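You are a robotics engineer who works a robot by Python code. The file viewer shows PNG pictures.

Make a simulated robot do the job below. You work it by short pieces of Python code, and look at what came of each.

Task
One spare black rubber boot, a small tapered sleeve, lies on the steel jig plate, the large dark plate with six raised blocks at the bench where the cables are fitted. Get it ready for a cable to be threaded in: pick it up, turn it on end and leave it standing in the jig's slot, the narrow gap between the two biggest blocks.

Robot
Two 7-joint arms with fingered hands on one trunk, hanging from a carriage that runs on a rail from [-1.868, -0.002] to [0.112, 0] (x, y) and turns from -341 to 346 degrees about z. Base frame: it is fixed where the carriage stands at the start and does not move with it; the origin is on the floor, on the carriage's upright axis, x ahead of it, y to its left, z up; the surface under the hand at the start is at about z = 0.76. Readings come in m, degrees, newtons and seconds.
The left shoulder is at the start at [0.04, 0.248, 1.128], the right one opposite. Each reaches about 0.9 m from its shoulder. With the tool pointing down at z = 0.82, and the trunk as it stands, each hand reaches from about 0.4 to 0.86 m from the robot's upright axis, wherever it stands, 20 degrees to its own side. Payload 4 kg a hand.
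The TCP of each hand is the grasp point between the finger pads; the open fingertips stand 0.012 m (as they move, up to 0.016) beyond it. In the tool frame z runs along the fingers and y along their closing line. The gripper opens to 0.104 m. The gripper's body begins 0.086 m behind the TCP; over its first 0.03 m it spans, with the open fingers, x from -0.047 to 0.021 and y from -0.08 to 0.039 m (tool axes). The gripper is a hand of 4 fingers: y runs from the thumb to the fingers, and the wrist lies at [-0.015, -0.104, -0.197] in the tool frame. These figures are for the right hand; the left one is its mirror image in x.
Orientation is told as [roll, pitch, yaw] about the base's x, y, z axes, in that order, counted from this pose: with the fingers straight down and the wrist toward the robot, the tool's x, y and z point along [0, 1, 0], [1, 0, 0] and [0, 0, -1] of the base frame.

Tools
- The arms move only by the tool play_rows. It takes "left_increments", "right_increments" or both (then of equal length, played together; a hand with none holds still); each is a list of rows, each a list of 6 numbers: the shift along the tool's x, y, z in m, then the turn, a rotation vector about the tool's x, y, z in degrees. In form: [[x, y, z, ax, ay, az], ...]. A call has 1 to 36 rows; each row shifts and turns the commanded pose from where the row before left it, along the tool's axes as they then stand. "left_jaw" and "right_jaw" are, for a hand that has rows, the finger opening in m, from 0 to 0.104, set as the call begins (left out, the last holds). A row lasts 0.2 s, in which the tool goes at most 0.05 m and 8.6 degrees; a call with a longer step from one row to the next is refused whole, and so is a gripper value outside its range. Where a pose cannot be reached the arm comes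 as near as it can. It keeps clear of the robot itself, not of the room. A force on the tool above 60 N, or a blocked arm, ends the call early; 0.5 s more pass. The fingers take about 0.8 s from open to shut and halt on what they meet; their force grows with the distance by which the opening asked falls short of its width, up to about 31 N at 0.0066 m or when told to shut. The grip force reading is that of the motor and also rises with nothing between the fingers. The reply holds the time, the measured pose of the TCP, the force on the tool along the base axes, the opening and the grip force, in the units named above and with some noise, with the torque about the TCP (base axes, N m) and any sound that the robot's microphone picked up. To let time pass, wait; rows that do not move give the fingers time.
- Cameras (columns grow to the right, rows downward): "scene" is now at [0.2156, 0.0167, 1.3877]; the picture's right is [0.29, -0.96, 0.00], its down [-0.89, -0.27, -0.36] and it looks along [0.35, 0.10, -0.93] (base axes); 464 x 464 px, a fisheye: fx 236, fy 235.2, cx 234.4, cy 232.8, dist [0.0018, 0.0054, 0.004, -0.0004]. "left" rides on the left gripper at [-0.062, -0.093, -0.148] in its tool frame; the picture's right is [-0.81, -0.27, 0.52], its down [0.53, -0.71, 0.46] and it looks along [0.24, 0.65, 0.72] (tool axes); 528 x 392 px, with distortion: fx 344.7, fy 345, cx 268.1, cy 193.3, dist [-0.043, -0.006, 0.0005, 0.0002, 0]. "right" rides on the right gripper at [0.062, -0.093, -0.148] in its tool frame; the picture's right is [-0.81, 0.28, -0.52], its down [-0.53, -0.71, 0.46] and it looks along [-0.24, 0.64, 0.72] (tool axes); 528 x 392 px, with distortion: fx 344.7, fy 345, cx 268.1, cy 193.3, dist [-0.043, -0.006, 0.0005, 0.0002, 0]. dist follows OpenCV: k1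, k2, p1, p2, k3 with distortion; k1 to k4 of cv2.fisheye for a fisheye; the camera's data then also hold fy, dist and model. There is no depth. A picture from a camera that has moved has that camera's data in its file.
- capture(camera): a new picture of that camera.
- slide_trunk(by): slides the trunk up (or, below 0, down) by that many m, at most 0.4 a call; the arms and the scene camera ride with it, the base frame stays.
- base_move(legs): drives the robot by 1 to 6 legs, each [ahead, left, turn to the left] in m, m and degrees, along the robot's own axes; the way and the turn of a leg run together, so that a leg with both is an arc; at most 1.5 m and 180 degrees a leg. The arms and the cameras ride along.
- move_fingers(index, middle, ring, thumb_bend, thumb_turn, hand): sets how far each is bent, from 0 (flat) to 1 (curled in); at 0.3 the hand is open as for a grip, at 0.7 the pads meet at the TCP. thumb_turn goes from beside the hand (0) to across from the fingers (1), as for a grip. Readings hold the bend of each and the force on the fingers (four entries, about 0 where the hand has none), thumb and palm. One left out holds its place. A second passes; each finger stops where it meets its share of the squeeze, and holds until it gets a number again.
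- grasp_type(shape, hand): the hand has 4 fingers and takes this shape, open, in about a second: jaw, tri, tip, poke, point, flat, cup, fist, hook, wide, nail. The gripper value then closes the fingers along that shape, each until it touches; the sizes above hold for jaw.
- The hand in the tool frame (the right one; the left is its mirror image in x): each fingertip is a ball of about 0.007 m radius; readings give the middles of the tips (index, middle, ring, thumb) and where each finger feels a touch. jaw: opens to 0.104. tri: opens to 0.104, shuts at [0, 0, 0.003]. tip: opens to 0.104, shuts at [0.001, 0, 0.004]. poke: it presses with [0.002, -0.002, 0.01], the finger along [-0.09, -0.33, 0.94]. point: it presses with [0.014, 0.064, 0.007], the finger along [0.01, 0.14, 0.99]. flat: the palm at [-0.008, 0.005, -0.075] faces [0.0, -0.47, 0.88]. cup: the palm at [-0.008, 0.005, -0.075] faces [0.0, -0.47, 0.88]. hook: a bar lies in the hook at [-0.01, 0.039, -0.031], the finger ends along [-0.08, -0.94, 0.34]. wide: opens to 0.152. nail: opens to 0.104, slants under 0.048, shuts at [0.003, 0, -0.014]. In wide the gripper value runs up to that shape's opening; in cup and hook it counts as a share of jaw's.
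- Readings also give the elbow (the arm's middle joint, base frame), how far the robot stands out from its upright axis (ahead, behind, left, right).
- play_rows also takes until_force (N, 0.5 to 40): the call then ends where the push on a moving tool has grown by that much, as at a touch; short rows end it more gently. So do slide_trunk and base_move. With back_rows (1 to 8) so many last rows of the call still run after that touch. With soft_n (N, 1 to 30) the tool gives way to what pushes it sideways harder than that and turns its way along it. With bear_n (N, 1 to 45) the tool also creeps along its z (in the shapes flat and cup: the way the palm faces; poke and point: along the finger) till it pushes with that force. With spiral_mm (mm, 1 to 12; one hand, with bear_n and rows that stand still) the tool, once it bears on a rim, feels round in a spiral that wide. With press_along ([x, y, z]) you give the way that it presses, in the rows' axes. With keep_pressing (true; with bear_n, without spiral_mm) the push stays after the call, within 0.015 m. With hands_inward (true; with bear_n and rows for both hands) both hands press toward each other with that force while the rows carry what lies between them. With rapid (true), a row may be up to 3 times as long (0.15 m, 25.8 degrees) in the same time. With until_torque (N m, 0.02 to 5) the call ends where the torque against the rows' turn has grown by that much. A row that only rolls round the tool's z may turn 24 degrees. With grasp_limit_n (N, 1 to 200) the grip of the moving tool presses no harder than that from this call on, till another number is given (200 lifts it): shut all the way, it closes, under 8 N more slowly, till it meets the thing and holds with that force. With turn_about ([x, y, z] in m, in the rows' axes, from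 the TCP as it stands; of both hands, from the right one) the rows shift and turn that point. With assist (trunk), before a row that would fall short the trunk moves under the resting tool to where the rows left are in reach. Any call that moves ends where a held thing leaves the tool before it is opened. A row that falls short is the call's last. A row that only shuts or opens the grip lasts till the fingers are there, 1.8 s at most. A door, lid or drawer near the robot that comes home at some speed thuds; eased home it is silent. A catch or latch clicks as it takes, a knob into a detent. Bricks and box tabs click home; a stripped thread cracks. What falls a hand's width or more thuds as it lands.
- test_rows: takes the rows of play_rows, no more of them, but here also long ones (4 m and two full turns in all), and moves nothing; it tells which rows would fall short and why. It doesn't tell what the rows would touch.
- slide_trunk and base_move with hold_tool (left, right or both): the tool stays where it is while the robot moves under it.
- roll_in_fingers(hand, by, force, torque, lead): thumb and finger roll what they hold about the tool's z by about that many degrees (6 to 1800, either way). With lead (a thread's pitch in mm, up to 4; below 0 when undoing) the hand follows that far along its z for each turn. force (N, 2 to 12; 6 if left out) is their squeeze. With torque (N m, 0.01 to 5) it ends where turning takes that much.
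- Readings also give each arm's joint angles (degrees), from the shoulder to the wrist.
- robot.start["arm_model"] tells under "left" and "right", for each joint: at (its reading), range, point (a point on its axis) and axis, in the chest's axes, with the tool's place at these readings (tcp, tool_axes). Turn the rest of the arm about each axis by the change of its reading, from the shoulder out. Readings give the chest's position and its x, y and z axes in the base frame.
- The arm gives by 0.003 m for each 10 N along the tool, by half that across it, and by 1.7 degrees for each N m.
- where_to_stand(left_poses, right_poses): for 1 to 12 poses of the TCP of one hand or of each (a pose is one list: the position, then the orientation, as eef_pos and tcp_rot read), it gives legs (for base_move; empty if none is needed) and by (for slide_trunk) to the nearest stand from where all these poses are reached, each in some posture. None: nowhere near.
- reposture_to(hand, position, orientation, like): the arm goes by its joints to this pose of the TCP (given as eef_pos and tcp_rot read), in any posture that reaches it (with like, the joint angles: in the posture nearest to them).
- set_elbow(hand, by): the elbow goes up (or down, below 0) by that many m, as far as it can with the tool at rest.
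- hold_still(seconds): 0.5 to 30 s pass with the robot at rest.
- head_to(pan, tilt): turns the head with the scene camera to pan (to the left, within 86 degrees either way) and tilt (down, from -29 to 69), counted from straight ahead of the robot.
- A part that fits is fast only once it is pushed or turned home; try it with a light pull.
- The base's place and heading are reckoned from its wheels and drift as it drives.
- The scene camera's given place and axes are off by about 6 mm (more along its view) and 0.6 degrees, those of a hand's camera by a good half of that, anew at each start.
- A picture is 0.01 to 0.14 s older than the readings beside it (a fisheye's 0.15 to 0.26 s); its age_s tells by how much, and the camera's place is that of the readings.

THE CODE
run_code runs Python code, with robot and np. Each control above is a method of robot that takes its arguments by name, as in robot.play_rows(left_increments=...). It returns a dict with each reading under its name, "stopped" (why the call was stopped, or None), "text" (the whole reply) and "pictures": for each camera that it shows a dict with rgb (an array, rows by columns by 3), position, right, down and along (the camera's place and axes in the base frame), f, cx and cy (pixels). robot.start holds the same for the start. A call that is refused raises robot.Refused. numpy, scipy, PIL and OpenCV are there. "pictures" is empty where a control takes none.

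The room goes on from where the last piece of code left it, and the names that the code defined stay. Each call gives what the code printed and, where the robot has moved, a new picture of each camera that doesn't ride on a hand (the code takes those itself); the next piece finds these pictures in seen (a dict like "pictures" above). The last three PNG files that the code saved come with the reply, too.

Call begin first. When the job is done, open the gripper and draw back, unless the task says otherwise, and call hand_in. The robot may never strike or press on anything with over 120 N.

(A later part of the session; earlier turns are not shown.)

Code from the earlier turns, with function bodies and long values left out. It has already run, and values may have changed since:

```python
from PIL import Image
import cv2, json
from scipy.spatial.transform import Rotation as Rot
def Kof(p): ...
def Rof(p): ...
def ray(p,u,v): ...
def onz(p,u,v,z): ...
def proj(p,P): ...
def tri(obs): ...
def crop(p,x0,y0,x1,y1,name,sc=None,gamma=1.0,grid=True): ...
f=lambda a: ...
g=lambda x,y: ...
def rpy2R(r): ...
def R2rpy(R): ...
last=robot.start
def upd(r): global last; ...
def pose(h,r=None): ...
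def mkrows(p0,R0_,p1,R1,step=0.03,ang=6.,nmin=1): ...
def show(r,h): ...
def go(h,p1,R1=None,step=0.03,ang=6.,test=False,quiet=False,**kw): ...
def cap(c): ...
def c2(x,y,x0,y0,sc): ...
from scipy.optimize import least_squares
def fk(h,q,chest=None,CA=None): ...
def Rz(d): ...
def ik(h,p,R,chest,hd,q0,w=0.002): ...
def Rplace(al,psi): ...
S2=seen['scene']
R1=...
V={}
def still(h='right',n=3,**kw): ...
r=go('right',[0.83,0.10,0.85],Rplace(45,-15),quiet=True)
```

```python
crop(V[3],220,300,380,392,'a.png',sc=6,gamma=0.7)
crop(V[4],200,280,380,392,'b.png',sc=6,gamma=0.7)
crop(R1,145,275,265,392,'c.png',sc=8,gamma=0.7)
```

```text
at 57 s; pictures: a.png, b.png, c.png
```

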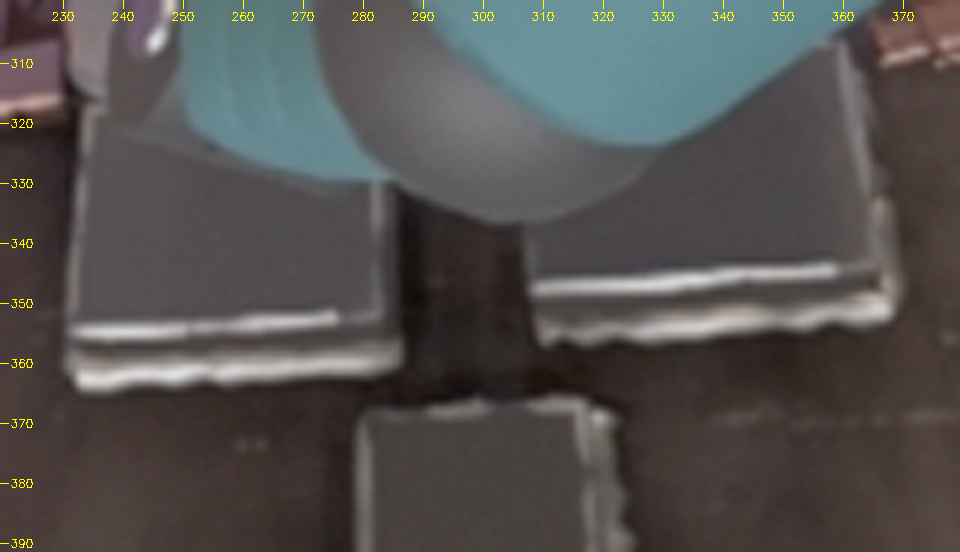

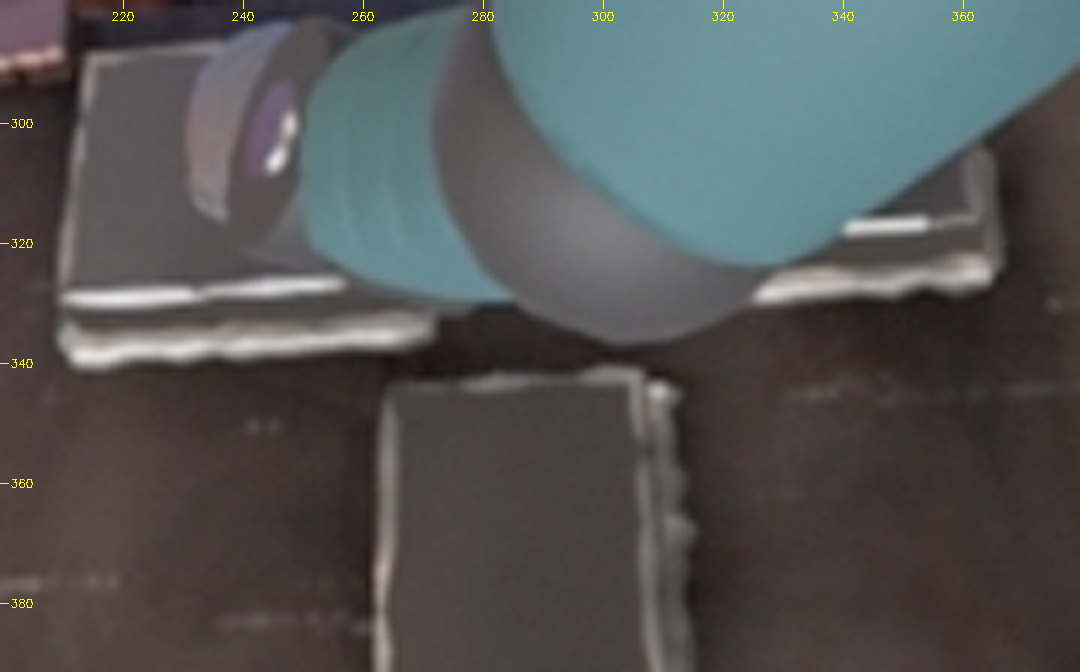

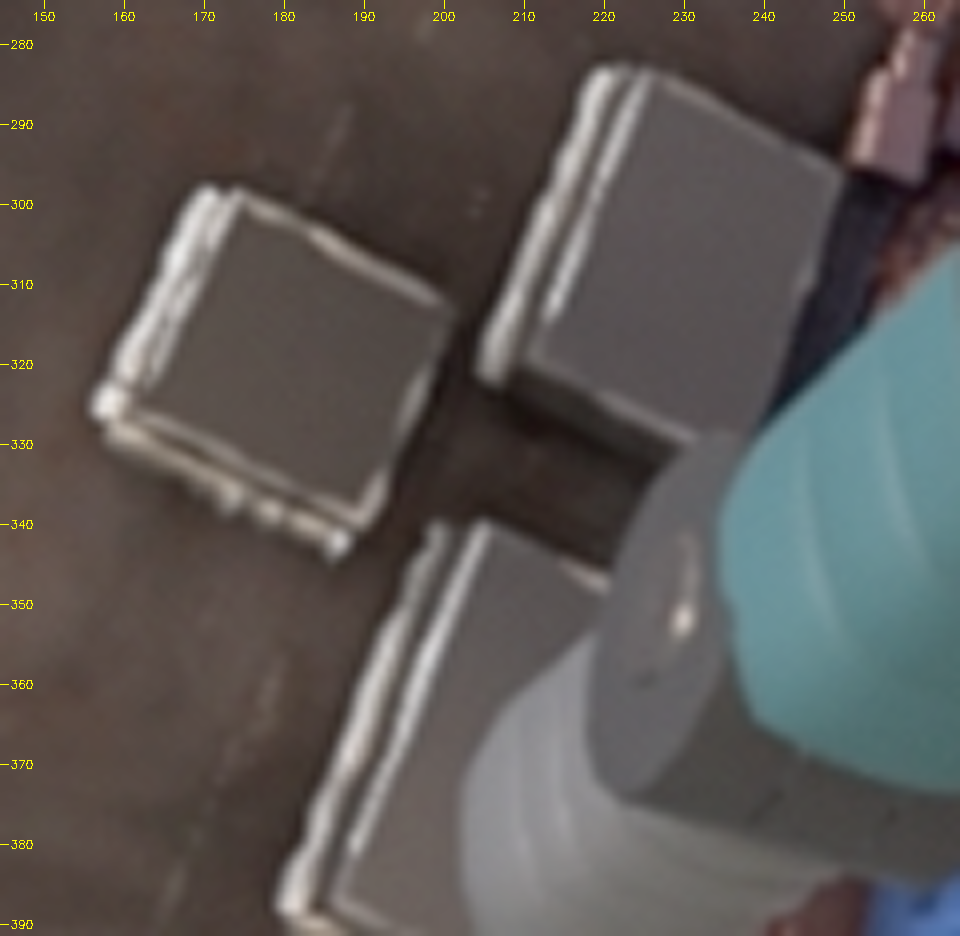

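```python
V[0]=R1
OB={}
def addobs(k,o,d):
    for n,q in d.items(): OB.setdefault(n,[]).append((k,*c2(*q,*o)))
addobs(1,(145,200,7),dict(F0=(586,110),F1=(772,217),F2=(678,466),F3=(474,350),N0=(436,479),N1=(642,592),N2=(515,920),N3=(287,802),M0=(200,181),M1=(406,300),M2=(322,486)))
addobs(2,(0,235,6),dict(F0=(715,112),F1=(848,262),F2=(655,586),F3=(492,452),N0=(383,648),N1=(568,763),M0=(212,180),M1=(421,358),M2=(235,646)))
addobs(3,(220,300,6),dict(F0=(70,337),F3=(383,321),N0=(530,294),N3=(879,271),M1=(358,409),M2=(587,397)))
addobs(4,(200,280,6),dict(F0=(62,306),F1=(84,54),N3=(980,222),M1=(383,380),M2=(642,366)))
addobs(0,(145,275,8),dict(F0=(644,68),F1=(846,172),F3=(523,358),N0=(480,519),N3=(328,903),M0=(236,188),M1=(456,305),M2=(366,530)))
del OB['N2']
for n,o in OB.items():
    X,e=tri([(V[k],u,v) for k,u,v in o]);print(n,X,np.array(e).ravel())
def corr(p,c):
    R=Rof(p);R2=R@Rot.from_rotvec(c[:3]).as_matrix();q=dict(p)
    q['position']=np.array(p['position'])+R@c[3:6];q['right'],q['down'],q['along']=R2.T;return q
def BA(OB,V):
    names=list(OB);ks=sorted({k for o in OB.values() for k,_,_ in o})
    X0=np.array([tri([(V[k],u,v) for k,u,v in OB[n]])[0] for n in names])
    def res(x):
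        c=x[:6];pv=x[6:6+6*len(ks)].reshape(-1,6);X=x[6+6*len(ks):].reshape(-1,3)
        C={k:corr(V[k],c+pv[i]) for i,k in enumerate(ks)}
        r=[c[:3]/np.radians(0.35),c[3:]/0.003,(pv[:,:3]/np.radians(0.08)).ravel(),(pv[:,3:]/0.0005).ravel()]
        for i,n in enumerate(names):
            for k,u,v in OB[n]: r.append((proj(C[k],X[i])[0]-[u,v])/0.5)
        return np.concatenate(r)
    s=least_squares(res,np.r_[np.zeros(6+6*len(ks)),X0.ravel()],x_scale=0.001)
    cov=np.linalg.inv(s.jac.T@s.jac);sd=np.sqrt(np.diag(cov))
    print('cost',s.cost*2,len(s.fun)-len(s.x),'cal deg',np.degrees(s.x[:3]),'m',s.x[3:6],'sd',np.degrees(sd[:3]),sd[3:6])
    X=s.x[6+6*len(ks):].reshape(-1,3);SD=sd[6+6*len(ks):].reshape(-1,3)
    for n,a,b in zip(names,X,SD): print(n,a,b)
    return s.x[:6],dict(zip(names,X))
CAL,PT=BA(OB,V)
```

```text
F0 [0.837  0.0593 0.778 ] [ 2.2 -0.5  3.  -4.2  3.9  1.7  3.3  3.8  2.4  0.1]
F1 [0.836  0.0298 0.7802] [ 1.4 -0.7  3.2 -3.1  5.3  4.2  1.4  0.6]
F2 [0.7934 0.0309 0.7796] [-0.2  0.2  0.3 -0.2]
F3 [0.796  0.0605 0.7784] [ 1.8 -1.   1.7 -4.2  4.9  3.   1.6  0.8]
N0 [0.7776 0.0581 0.7782] [ 1.6 -0.6  2.3 -4.7  5.2  2.9  1.6  0.4]
N1 [0.7754 0.0297 0.7802] [-0.1  0.1  0.2 -0.1]
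N3 [0.7371 0.0557 0.7732] [ 4.1 -0.6  2.9  2.3  2.   5.5  2.9 -0.3]
M0 [0.7971 0.1019 0.777 ] [ 0.3 -0.6  0.8 -1.2 -0.5  1.3]
M1 [0.8008 0.0685 0.7729] [ 3.5 -0.4  3.6 -4.5  4.1  2.5  3.9  5.4  2.6  0.1]
M2 [0.7727 0.0683 0.7735] [ 3.5 -0.8  3.4 -5.5  4.1  2.   4.1  4.6  2.4  0.2]
cost 25.064597189679425 46 cal deg [-0.0648  0.2535  0.1347] m [ 0.0027 -0.0001  0.0001] sd [0.1972 0.2638 0.2883] [0.0014 0.001  0.0016]
F0 [0.8352 0.0586 0.7812] [0.0009 0.0008 0.0016]
F1 [0.8361 0.0275 0.7813] [0.0009 0.001  0.0016]
F2 [0.7958 0.0271 0.7801] [0.0008 0.001  0.0016]
F3 [0.7954 0.0589 0.7814] [0.0007 0.0008 0.0016]
N0 [0.777  0.0566 0.7811] [0.0007 0.0008 0.0015]
N1 [0.7775 0.0261 0.7808] [0.0007 0.001  0.0016]
N3 [0.7353 0.0564 0.7797] [0.0007 0.0008 0.0016]
M0 [0.7994 0.0983 0.7764] [0.0008 0.0008 0.0017]
M1 [0.7995 0.0675 0.7759] [0.0008 0.0008 0.0016]
M2 [0.7715 0.0678 0.7771] [0.0007 0.0007 0.0016]
at 57 s; pictures: none, as the robot has not moved
```

```python
r=go('right',[0.85,0.11,0.87],Rplace(45,-15),quiet=True)
r=go('right',[0.87,0.115,0.87],[-45,0,0],quiet=True)
r=go('right',[0.88,0.12,0.825],[-45,0,0],quiet=True,until_force=5);still();show(last,'right')
V[6]=cap('right');crop(V[6],0,0,528,392,'a.png',sc=2)
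crop(V[1],155,125,240,190,'b.png',sc=11,gamma=0.55)
crop(V[2],60,85,160,200,'c.png',sc=8,gamma=0.55)
```

```text
stopped: None t 65.6
  eef_pos [0.8797, 0.1195, 0.8256]
  tcp_rot [-45.1, 0.1, -0.2]
  ft_force [0.2, -0.3, -0.3]
  ft_torque [0.01, 0.05, 0.0]
  gripper_width 0.0295
  finger_force 0.0
  finger forces [0.1, 0.0, 0.1, 0.0, 0.0, 0.0]
  joint angles [59.8, 69.1, -91.9, 73.5, -138.6, 92.0, -107.4]
  elbow [0.6694, -0.0325, 1.1635]
at 66 s; pictures: scene, a.png, b.png, c.png
```

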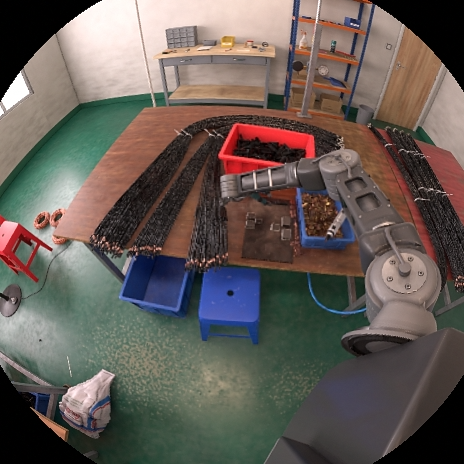

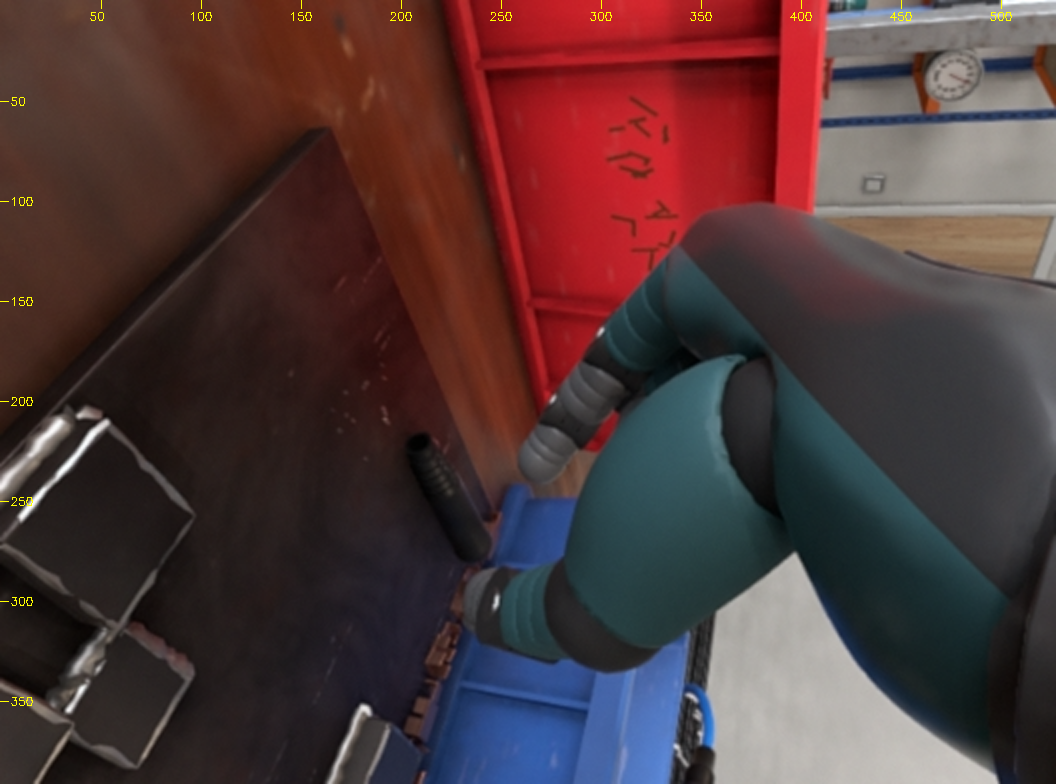

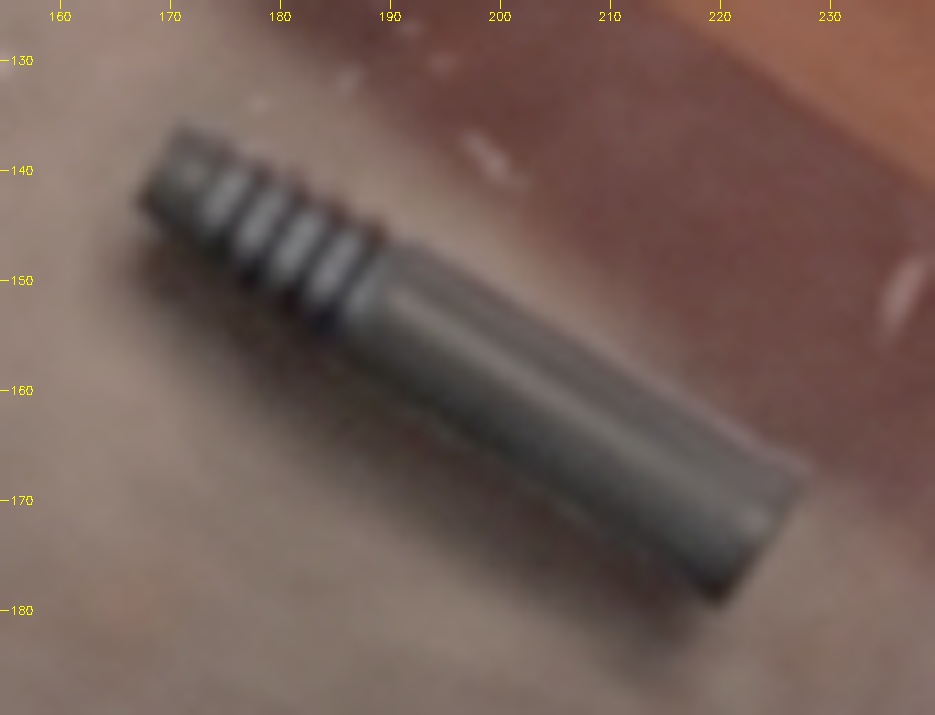

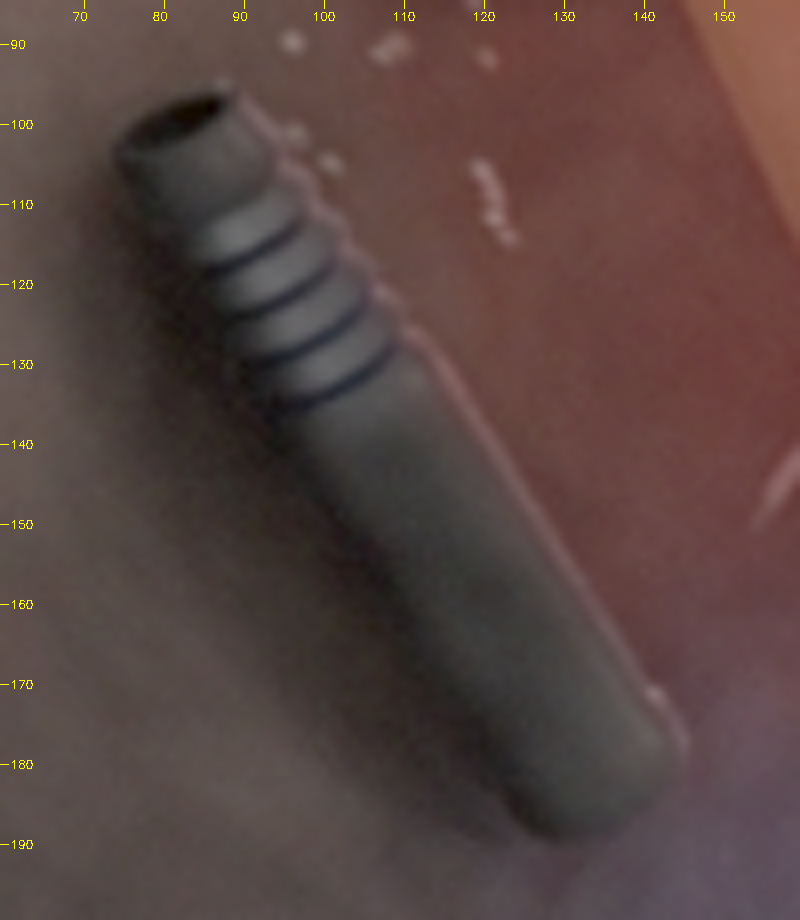

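```python
def C(k): return corr(V[k],CAL)
thin,e=tri([(C(1),*c2(160,168,155,125,11)),(C(2),*c2(176,121,60,85,8)),(C(6),f(419),f(441))]);print(thin,e)
wide,e=tri([(C(1),*c2(764,535,155,125,11)),(C(2),*c2(598,768,60,85,8)),(C(6),f(472),f(545)),(C(5),f(435),f(602))]);print(wide,e)
print(np.linalg.norm(thin-wide),(thin-wide)/np.linalg.norm(thin-wide))
PROF=[(0,0.007),(0.003,0.007),(0.006,0.0066),(0.043,0.0057),(0.064,0.004)]
def rings(w,b):
    b=b/np.linalg.norm(b);u=np.cross(b,[0.3,0.5,0.8]);u/=np.linalg.norm(u);v=np.cross(b,u);t=np.linspace(0,2*np.pi,40)
    return [w+b*s+r*(np.outer(np.cos(t),u)+np.outer(np.sin(t),v)) for s,r in PROF]
def overlay(p,curves,box,name,sc,gamma=0.55,col=(0,255,0)):
    im=crop(p,*box,name,sc=sc,gamma=gamma)
    for cu in curves:
        uv=(proj(p,cu)-box[:2]+.5)*sc-.5
        cv2.polylines(im,[np.round(uv).astype(np.int32)],False,col,1,cv2.LINE_AA)
    Image.fromarray(im).save(name)
rg=rings(wide,thin-wide);rg=[rg[0],rg[3],rg[4]]
overlay(C(6),rg,(185,200,300,330),'a.png',7)
overlay(C(5),rg,(170,280,260,392),'b.png',8)
overlay(C(2),rg,(60,85,160,200),'c.png',8)
```

```text
[0.872  0.1463 0.7957] [array([ 0. , -8.4]), array([15.3,  1.8]), array([-23.4,  12.8])]
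[0.8773 0.085  0.7897] [array([-0.6, -7. ]), array([ 9.7, -1.9]), array([-18.5,  13.4]), array([-3.4, -2.6])]
0.06187492005929252 [-0.0861  0.9916  0.0964]
at 66 s; pictures: a.png, b.png, c.png
```

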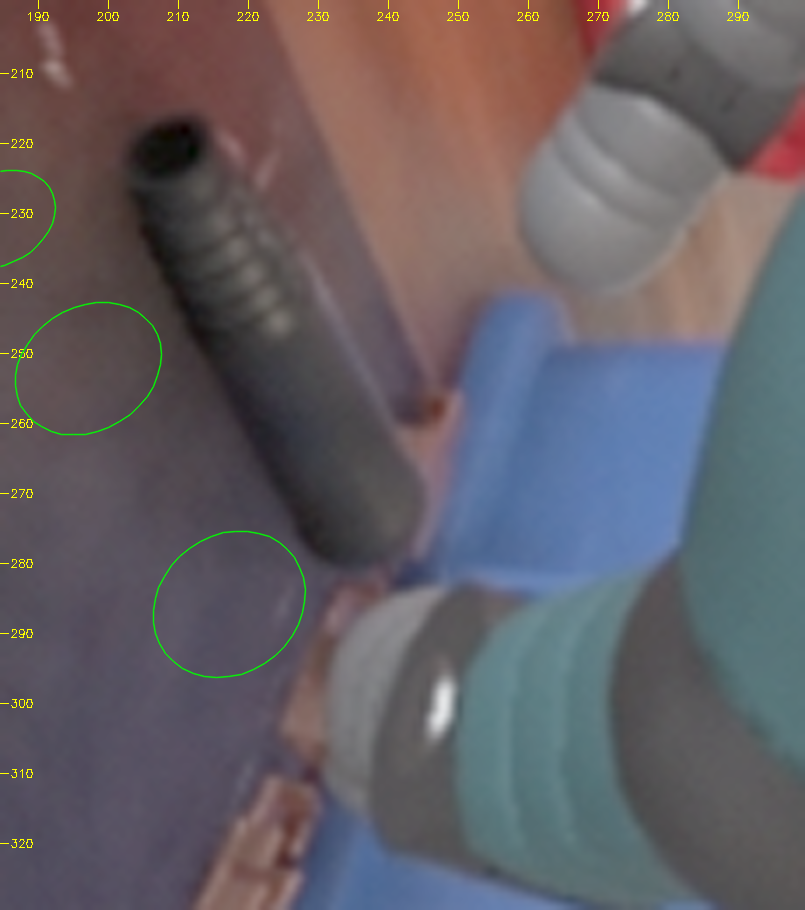

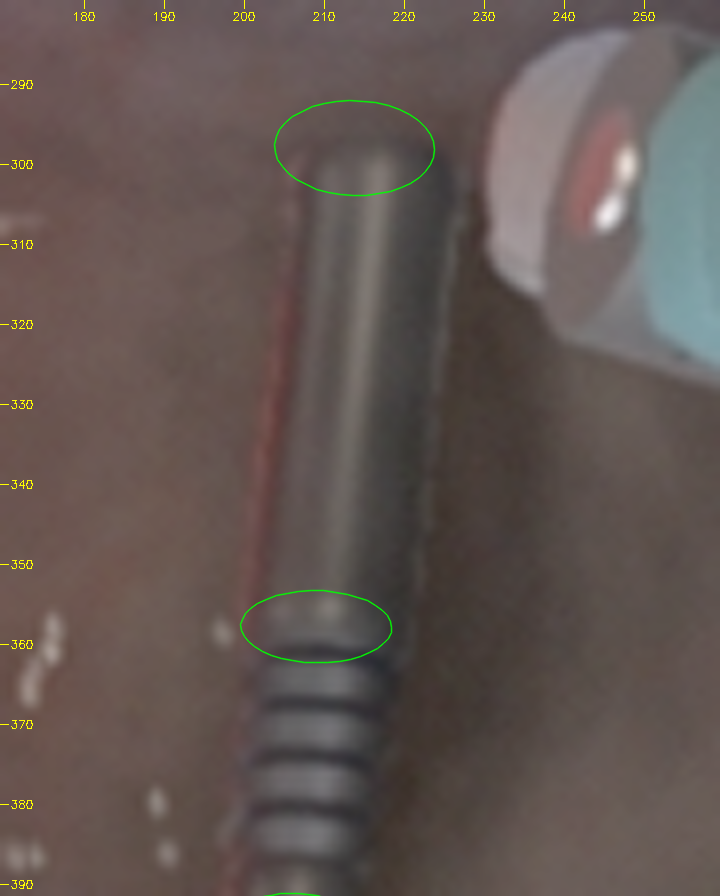

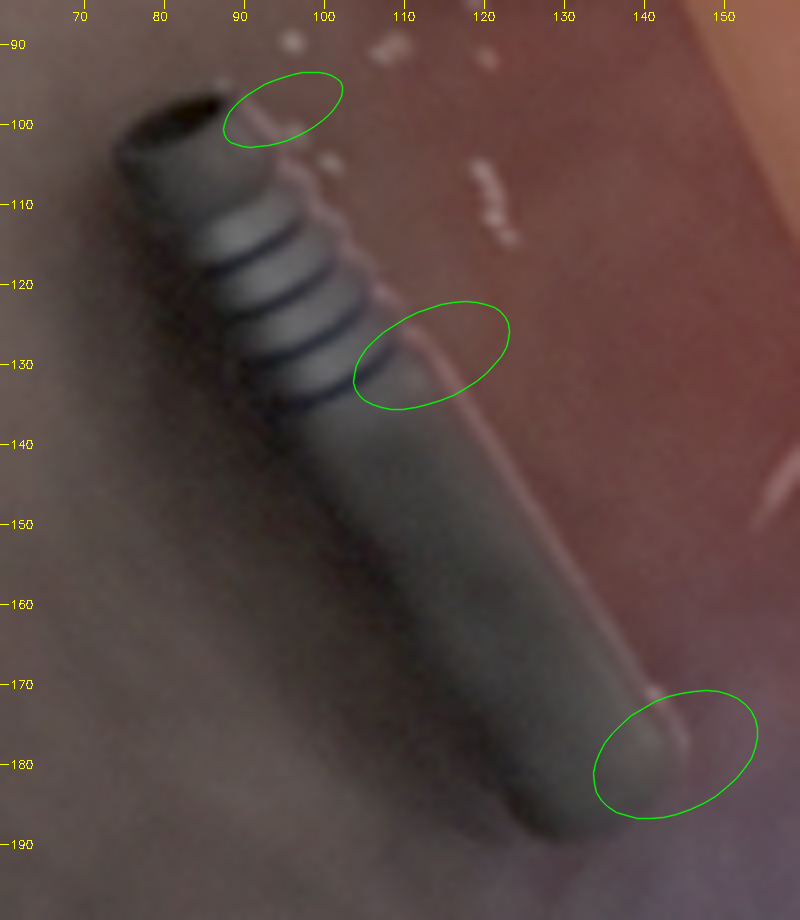

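```python
for k in V: print(k,V[k]['position'],V[k]['along'],V[k]['age_s'])
print('F0 in V6',proj(C(6),PT['F0'])*2)
print(tri([(C(1),*c2(160,168,155,125,11)),(C(2),*c2(176,121,60,85,8))]))
print(tri([(C(1),*c2(764,535,155,125,11)),(C(2),*c2(598,768,60,85,8)),(C(5),f(435),f(602))]))
r=robot.capture(camera='right');print(r['text']);V[7]=r['pictures']['right'];crop(V[7],0,0,528,392,'a.png',sc=2)
print(V[7]['position'])
```

```text
1 [0.6467 0.123  1.0494] [ 0.6424 -0.2463 -0.7258] 0.027
2 [0.746  0.218  0.9405] [ 0.6444 -0.6859 -0.338 ] 0.031
3 [0.7526 0.1561 1.0366] [ 0.1667 -0.7128 -0.6813] 0.024
4 [0.7527 0.1542 0.9937] [ 0.1586 -0.7089 -0.6872] 0.038
5 [0.7942 0.2051 0.9987] [ 0.1613 -0.7137 -0.6817] 0.02
0 [0.6859 0.1597 1.0981] [ 0.646  -0.2406 -0.7245] 0.04
6 [0.7873 0.2682 0.8866] [ 0.644  -0.6858 -0.3391] 0.027
F0 in V6 [[387.1276 730.5979]]
(array([0.8799, 0.1435, 0.7759]), [array([ 0., -0.]), array([-0.,  0.])])
(array([0.88  , 0.0798, 0.7771]), [array([-0.6,  0.3]), array([0.2, 0.1]), array([-0.6, -0.4])])
taken
[0.7873 0.2682 0.8866]
at 66 s; pictures: a.png
```

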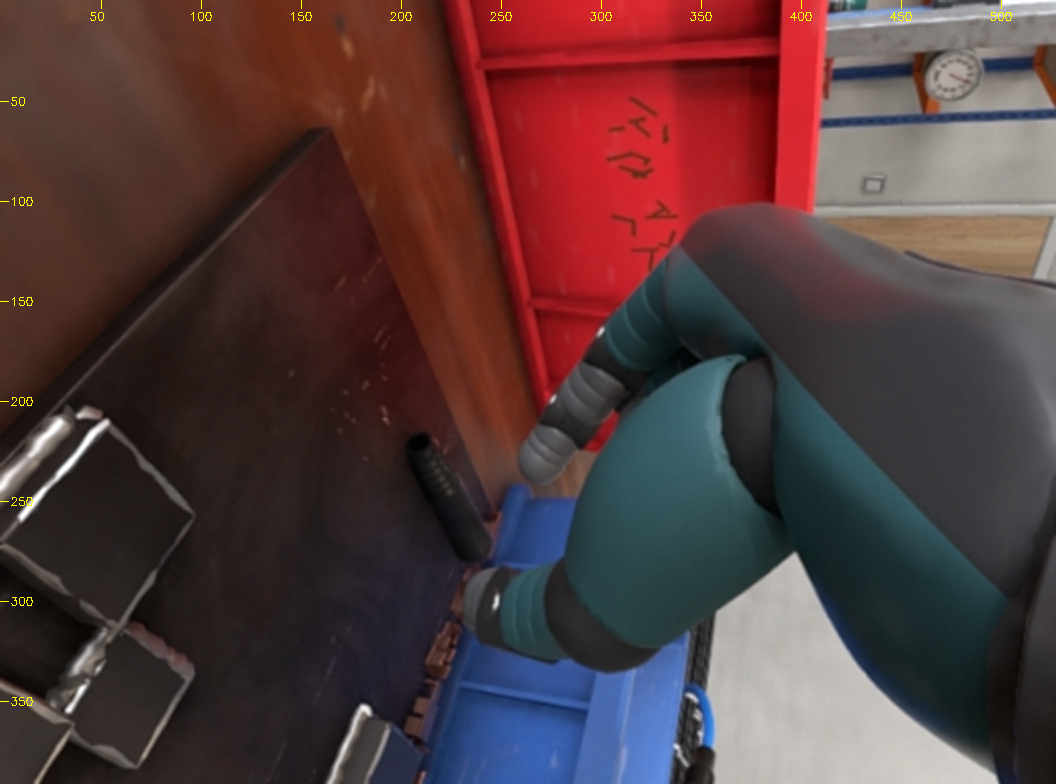

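```python
print(onz(C(6),f(419),f(441),0.7759),onz(C(6),f(472),f(545),0.7771))
print('plate corner',onz(C(6),f(331),f(129),0.77),onz(C(1),f(297),f(161),0.77),onz(C(0),f(301),f(294),0.77))
print('plate corner R',onz(C(6),244,259,0.77),onz(C(1),f(560),f(335),0.77))
S3=seen['scene']
crop(S2,235,180,305,250,'a.png',sc=12,gamma=0.6);crop(S3,235,180,305,250,'b.png',sc=12,gamma=0.6)
```

```text
[0.913  0.1048 0.7759] [0.9122 0.0418 0.7771]
plate corner [0.9433 0.2002 0.77  ] [0.9406 0.1987 0.77  ] [0.942  0.1994 0.77  ]
plate corner R [0.9374 0.0216 0.77  ] [0.9425 0.0212 0.77  ]
at 66 s; pictures: a.png, b.png
```

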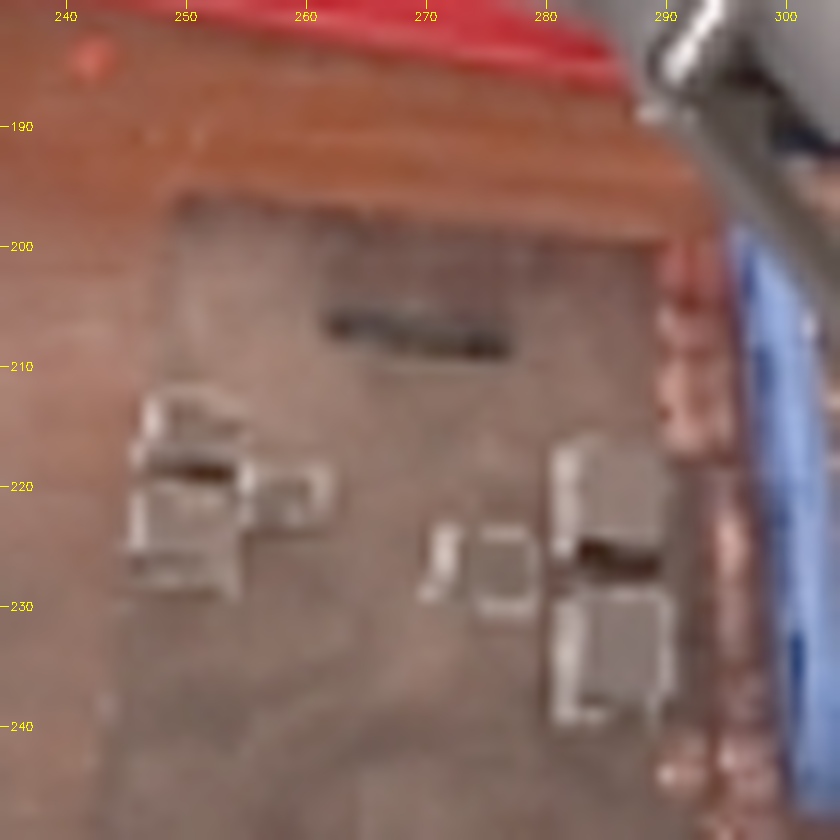

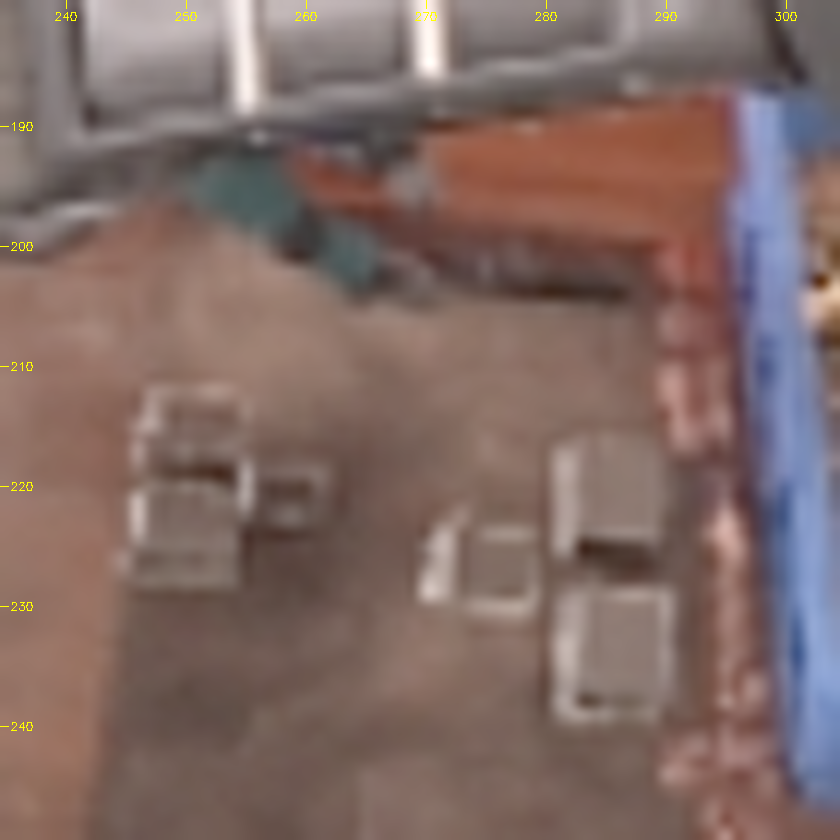

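```python
r=go('right',[0.87,0.065,0.85],[-20,0,0],quiet=True,until_force=5);print(r['stopped']);still()
V[7]=cap('right')
r=go('right',[0.911,0.082,0.82],[-45,0,0],quiet=True,until_force=5);print(r['stopped']);still();show(last,'right')
V[8]=cap('right')
w0=np.array([0.9122,0.0418,0.7771]);t0=np.array([0.913,0.1048,0.7759])
rg=rings(w0,t0-w0);rg=[rg[0],rg[3],rg[4]]
def box(p,pts,m=25):
    uv=proj(p,pts);return (max(0,int(uv[:,0].min()-m)),max(0,int(uv[:,1].min()-m)),min(528,int(uv[:,0].max()+m)),min(392,int(uv[:,1].max()+m)))
for k,n in [(7,'a.png'),(8,'b.png')]:
    b=box(C(k),[w0,t0]);print(b);overlay(C(k),rg,b,n,8)
crop(V[8],0,0,528,392,'c.png',sc=2)
```

```text
None
None
stopped: None t 72.4
  eef_pos [0.9099, 0.0809, 0.8214]
  tcp_rot [-45.0, 0.5, -0.3]
  ft_force [0.4, -0.4, 0.0]
  ft_torque [0.04, 0.01, -0.05]
  gripper_width 0.0295
  finger_force 0.0
  finger forces [0.0, 0.0, 0.0, 0.1, 0.0, 0.0]
  joint angles [56.8, 72.4, -90.5, 71.0, -138.8, 86.4, -110.1]
  elbow [0.6704, -0.0515, 1.1652]
(136, 162, 246, 267)
(146, 191, 236, 305)
at 72 s; pictures: scene, a.png, b.png, c.png
```

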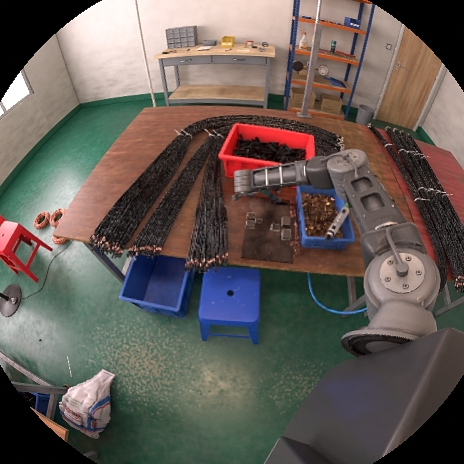

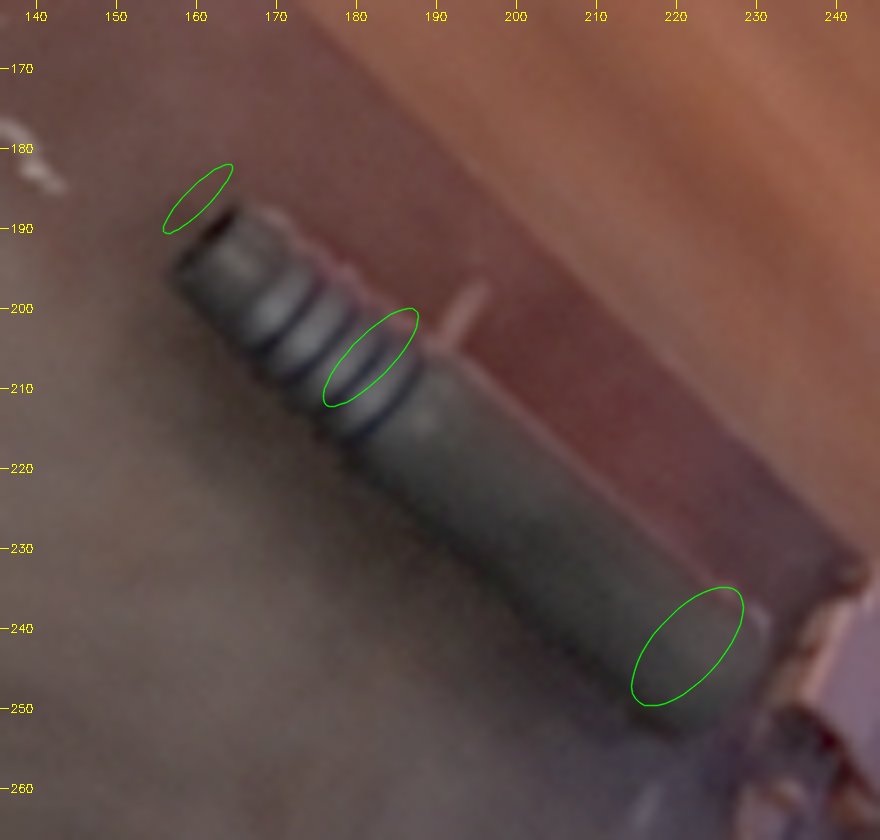

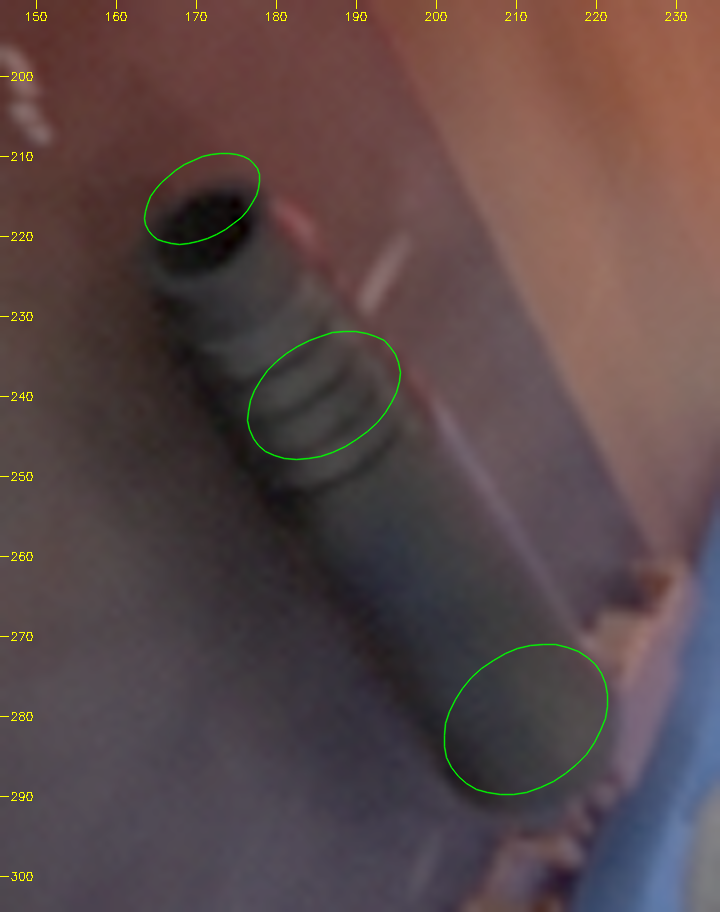

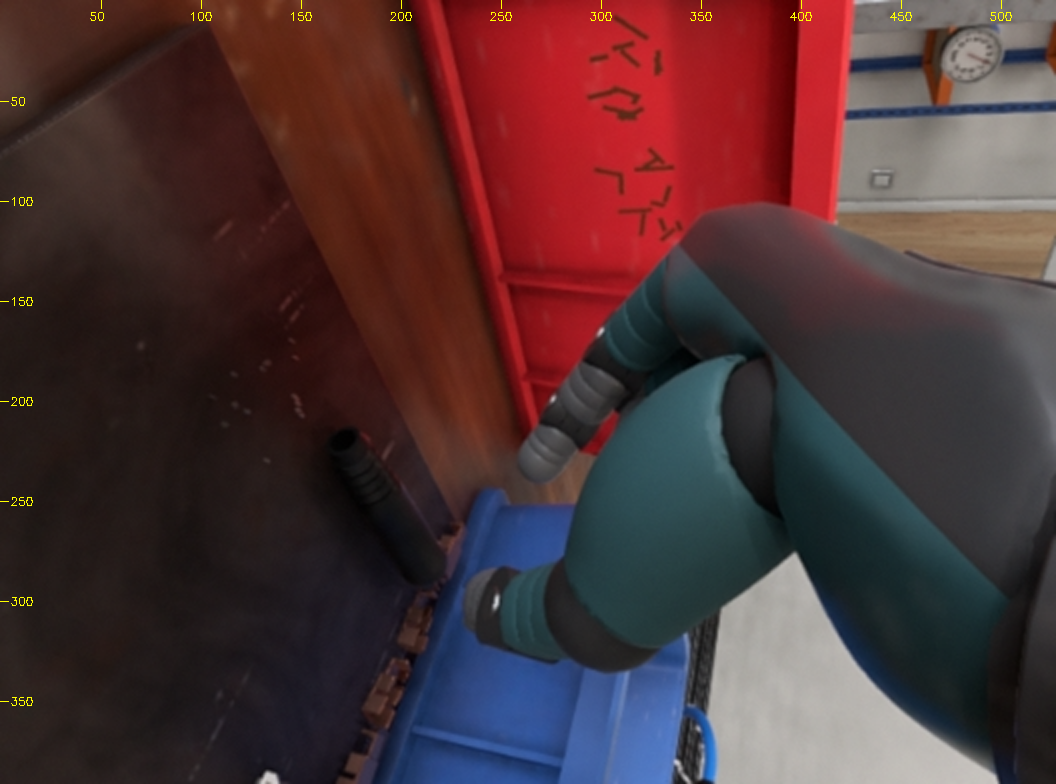

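```python
OB['thin']=[(6,*c2(168,149,185,200,7)),(7,*c2(207,238,136,162,8)),(8,*c2(204,233,146,191,8))]
OB['wide']=[(6,*c2(362,505,185,200,7)),(7,*c2(716,675,136,162,8)),(8,*c2(535,745,146,191,8))]
OB['thin0']=[(1,*c2(160,168,155,125,11)),(2,*c2(176,121,60,85,8))]
OB['wide0']=[(1,*c2(764,535,155,125,11)),(2,*c2(598,768,60,85,8)),(5,f(435),f(602))]
OB['pc']=[(6,f(331),f(129)),(1,f(297),f(161)),(0,f(301),f(294))]
OB['scr']=[(1,*c2(487,160,155,125,11)),(2,*c2(495,203,60,85,8)),(8,f(297),f(405)),(6,f(386),f(415))]
CAL,PT=BA(OB,V)
crop(V[6],140,340,230,392,'a.png',sc=10,gamma=0.6)
```

```text
cost 43.89424965250281 64 cal deg [-0.0182  0.3888  0.2987] m [ 0.0018  0.0003 -0.0008] sd [0.1572 0.2296 0.2502] [0.0012 0.0008 0.0014]
F0 [0.8359 0.0585 0.7801] [0.0007 0.0008 0.0012]
F1 [0.8367 0.0272 0.7802] [0.0007 0.0009 0.0013]
F2 [0.7962 0.0269 0.7789] [0.0007 0.0009 0.0013]
F3 [0.7958 0.059  0.7803] [0.0006 0.0007 0.0012]
N0 [0.7773 0.0567 0.7799] [0.0006 0.0007 0.0012]
N1 [0.7777 0.0259 0.7796] [0.0007 0.0009 0.0013]
N3 [0.7353 0.0567 0.7786] [0.0007 0.0007 0.0014]
M0 [0.7998 0.0986 0.7753] [0.0007 0.0007 0.0013]
M1 [0.7999 0.0676 0.7747] [0.0007 0.0007 0.0013]
M2 [0.7718 0.068  0.7759] [0.0006 0.0007 0.0012]
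thin [0.9119 0.1032 0.7743] [0.001  0.0011 0.0012]
wide [0.9131 0.0363 0.7748] [0.001  0.0015 0.0011]
thin0 [0.8815 0.1439 0.7749] [0.0014 0.0009 0.0016]
wide0 [0.8815 0.0797 0.7761] [0.001  0.0009 0.0014]
pc [0.9429 0.1995 0.769 ] [0.0017 0.0011 0.0016]
scr [0.9092 0.1195 0.7699] [0.0011 0.001  0.0012]
at 72 s; pictures: a.png
```

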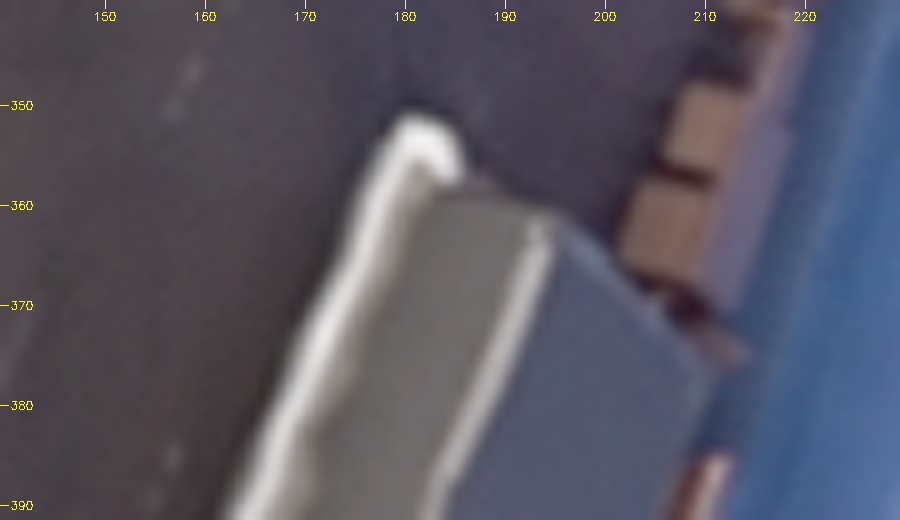

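```python
r=go('right',[0.9127,0.0795,0.796],[-45,0,0.5],quiet=True,until_force=3,right_jaw=0.026);print(r['stopped']);still();show(last,'right');print(last['right_fingertips'])
V[9]=cap('right')
def tipsW(r=None,h='right'):
    r=r or last;p,R=pose(h,r);return p+np.array(r[h+'_fingertips'])@R.T
def ball(p,X,rad):
    d=X-np.array(p['position']);d/=np.linalg.norm(d);u=np.cross(d,[0,0,1]);u/=np.linalg.norm(u);v=np.cross(d,u);t=np.linspace(0,2*np.pi,40)
    return X+rad*(np.outer(np.cos(t),u)+np.outer(np.sin(t),v))
w0=PT['wide']+[0,0.0015,0];t0=PT['thin'];rg=rings(w0,t0-w0);rg=[rg[0],rg[3],rg[4]]
T=tipsW();print(T)
overlay(C(9),rg+[ball(C(9),T[0],0.0073),ball(C(9),T[3],0.0084)],(180,190,320,330),'a.png',7)
```

```text
None
stopped: None t 74.5
  eef_pos [0.9136, 0.0792, 0.7951]
  tcp_rot [-45.0, 0.0, 0.8]
  ft_force [-0.2, 0.5, -0.1]
  ft_torque [0.02, 0.01, 0.04]
  gripper_width 0.0246
  finger_force 0.0
  finger forces [0.0, 0.0, 0.0, 0.0, 0.1, 0.0]
  joint angles [54.6, 69.7, -91.4, 67.1, -139.4, 82.9, -108.7]
  elbow [0.6701, -0.0413, 1.1528]
[[-0.0003, 0.0195, 0.0042], [-0.0084, -0.0032, -0.0471], [-0.026, -0.0069, -0.0549], [0.0005, -0.0209, 0.0024]]
[[0.9331 0.0763 0.7923]
 [0.91   0.1065 0.8343]
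 [0.9064 0.0995 0.8523]
 [0.8927 0.0776 0.793 ]]
at 75 s; pictures: scene, a.png
```

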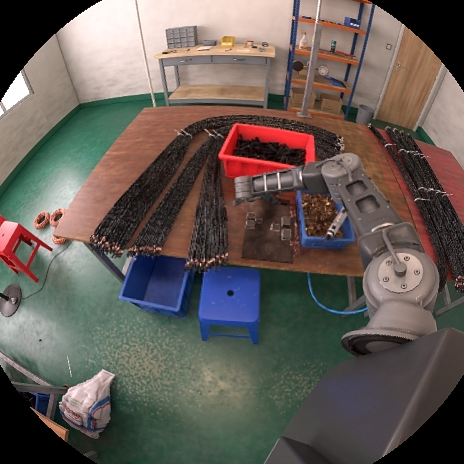

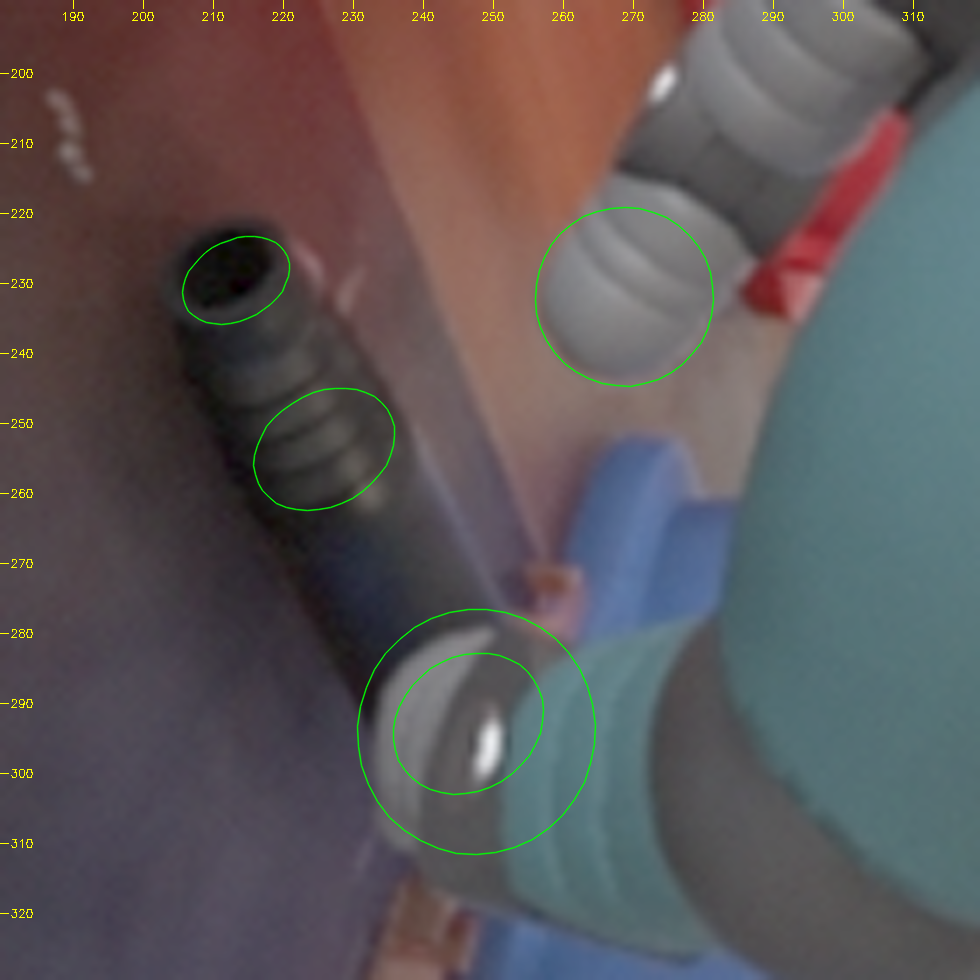

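```python
def shift(h,d,n=1,**kw):
    p,R=pose(h);row=[float(x) for x in R.T@np.array(d,float)/n]+[0,0,0]
    return upd(robot.play_rows(**{h+'_increments':[row]*n},**kw))
r=shift('right',[-0.0005,0,-0.011],4,until_force=2);print(r['stopped'],r['right_eef_pos'])
r=shift('right',[0,0,-0.009],15,until_force=1.5);print(r['text'][:200]);show(r,'right')
r=still(n=4);show(r,'right');print(tipsW())
V[10]=cap('right');T=tipsW()
overlay(C(10),rg+[ball(C(10),T[0],0.0073),ball(C(10),T[3],0.0084)],(180,190,320,330),'a.png',7)
```

```text
None [0.9119, 0.0791, 0.7855]
clock: 78.9
left_eef_pos: [-0.036, 0.6203, 1.1087]
left_tcp_rot: [0.2, 0.0, 70.0]
left_ft_force: [0.1, 0.4, 0.4]
left_ft_torque: [-0.02, 0.01, -0.01]
left_gripper_width: 0.1037
left_finger_force: 0.0

stopped: stopped in row 13 (right hand): the force on the tool changed by as much as was asked; the commanded pose now lies on the row's line, as far along as the tool got t 78.9
  eef_pos [0.9129, 0.08, 0.7796]
  tcp_rot [-45.0, -0.1, 0.8]
  ft_force [0.1, 0.0, -0.7]
  ft_torque [0.04, 0.0, -0.02]
  gripper_width 0.0249
  finger_force 0.1
  finger forces [0.1, 0.1, 0.1, 0.1, 0.1, 0.0]
  joint angles [53.3, 67.6, -91.7, 64.2, -139.3, 81.4, -108.0]
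  elbow [0.6639, -0.0339, 1.147]
stopped: None t 80.0
  eef_pos [0.9128, 0.08, 0.7795]
  tcp_rot [-45.0, 0.0, 0.8]
  ft_force [0.4, -0.5, -0.6]
  ft_torque [-0.04, -0.04, 0.01]
  gripper_width 0.0258
  finger_force 0.0
  finger forces [0.1, 0.0, 0.0, 0.0, 0.0, 0.0]
  joint angles [53.3, 67.6, -91.7, 64.2, -139.2, 81.4, -108.0]
  elbow [0.6639, -0.0339, 1.147]
[[0.9342 0.0776 0.7771]
 [0.9092 0.1073 0.8187]
 [0.9056 0.1003 0.8367]
 [0.8919 0.0784 0.7774]]
at 80 s; pictures: scene, a.png
```

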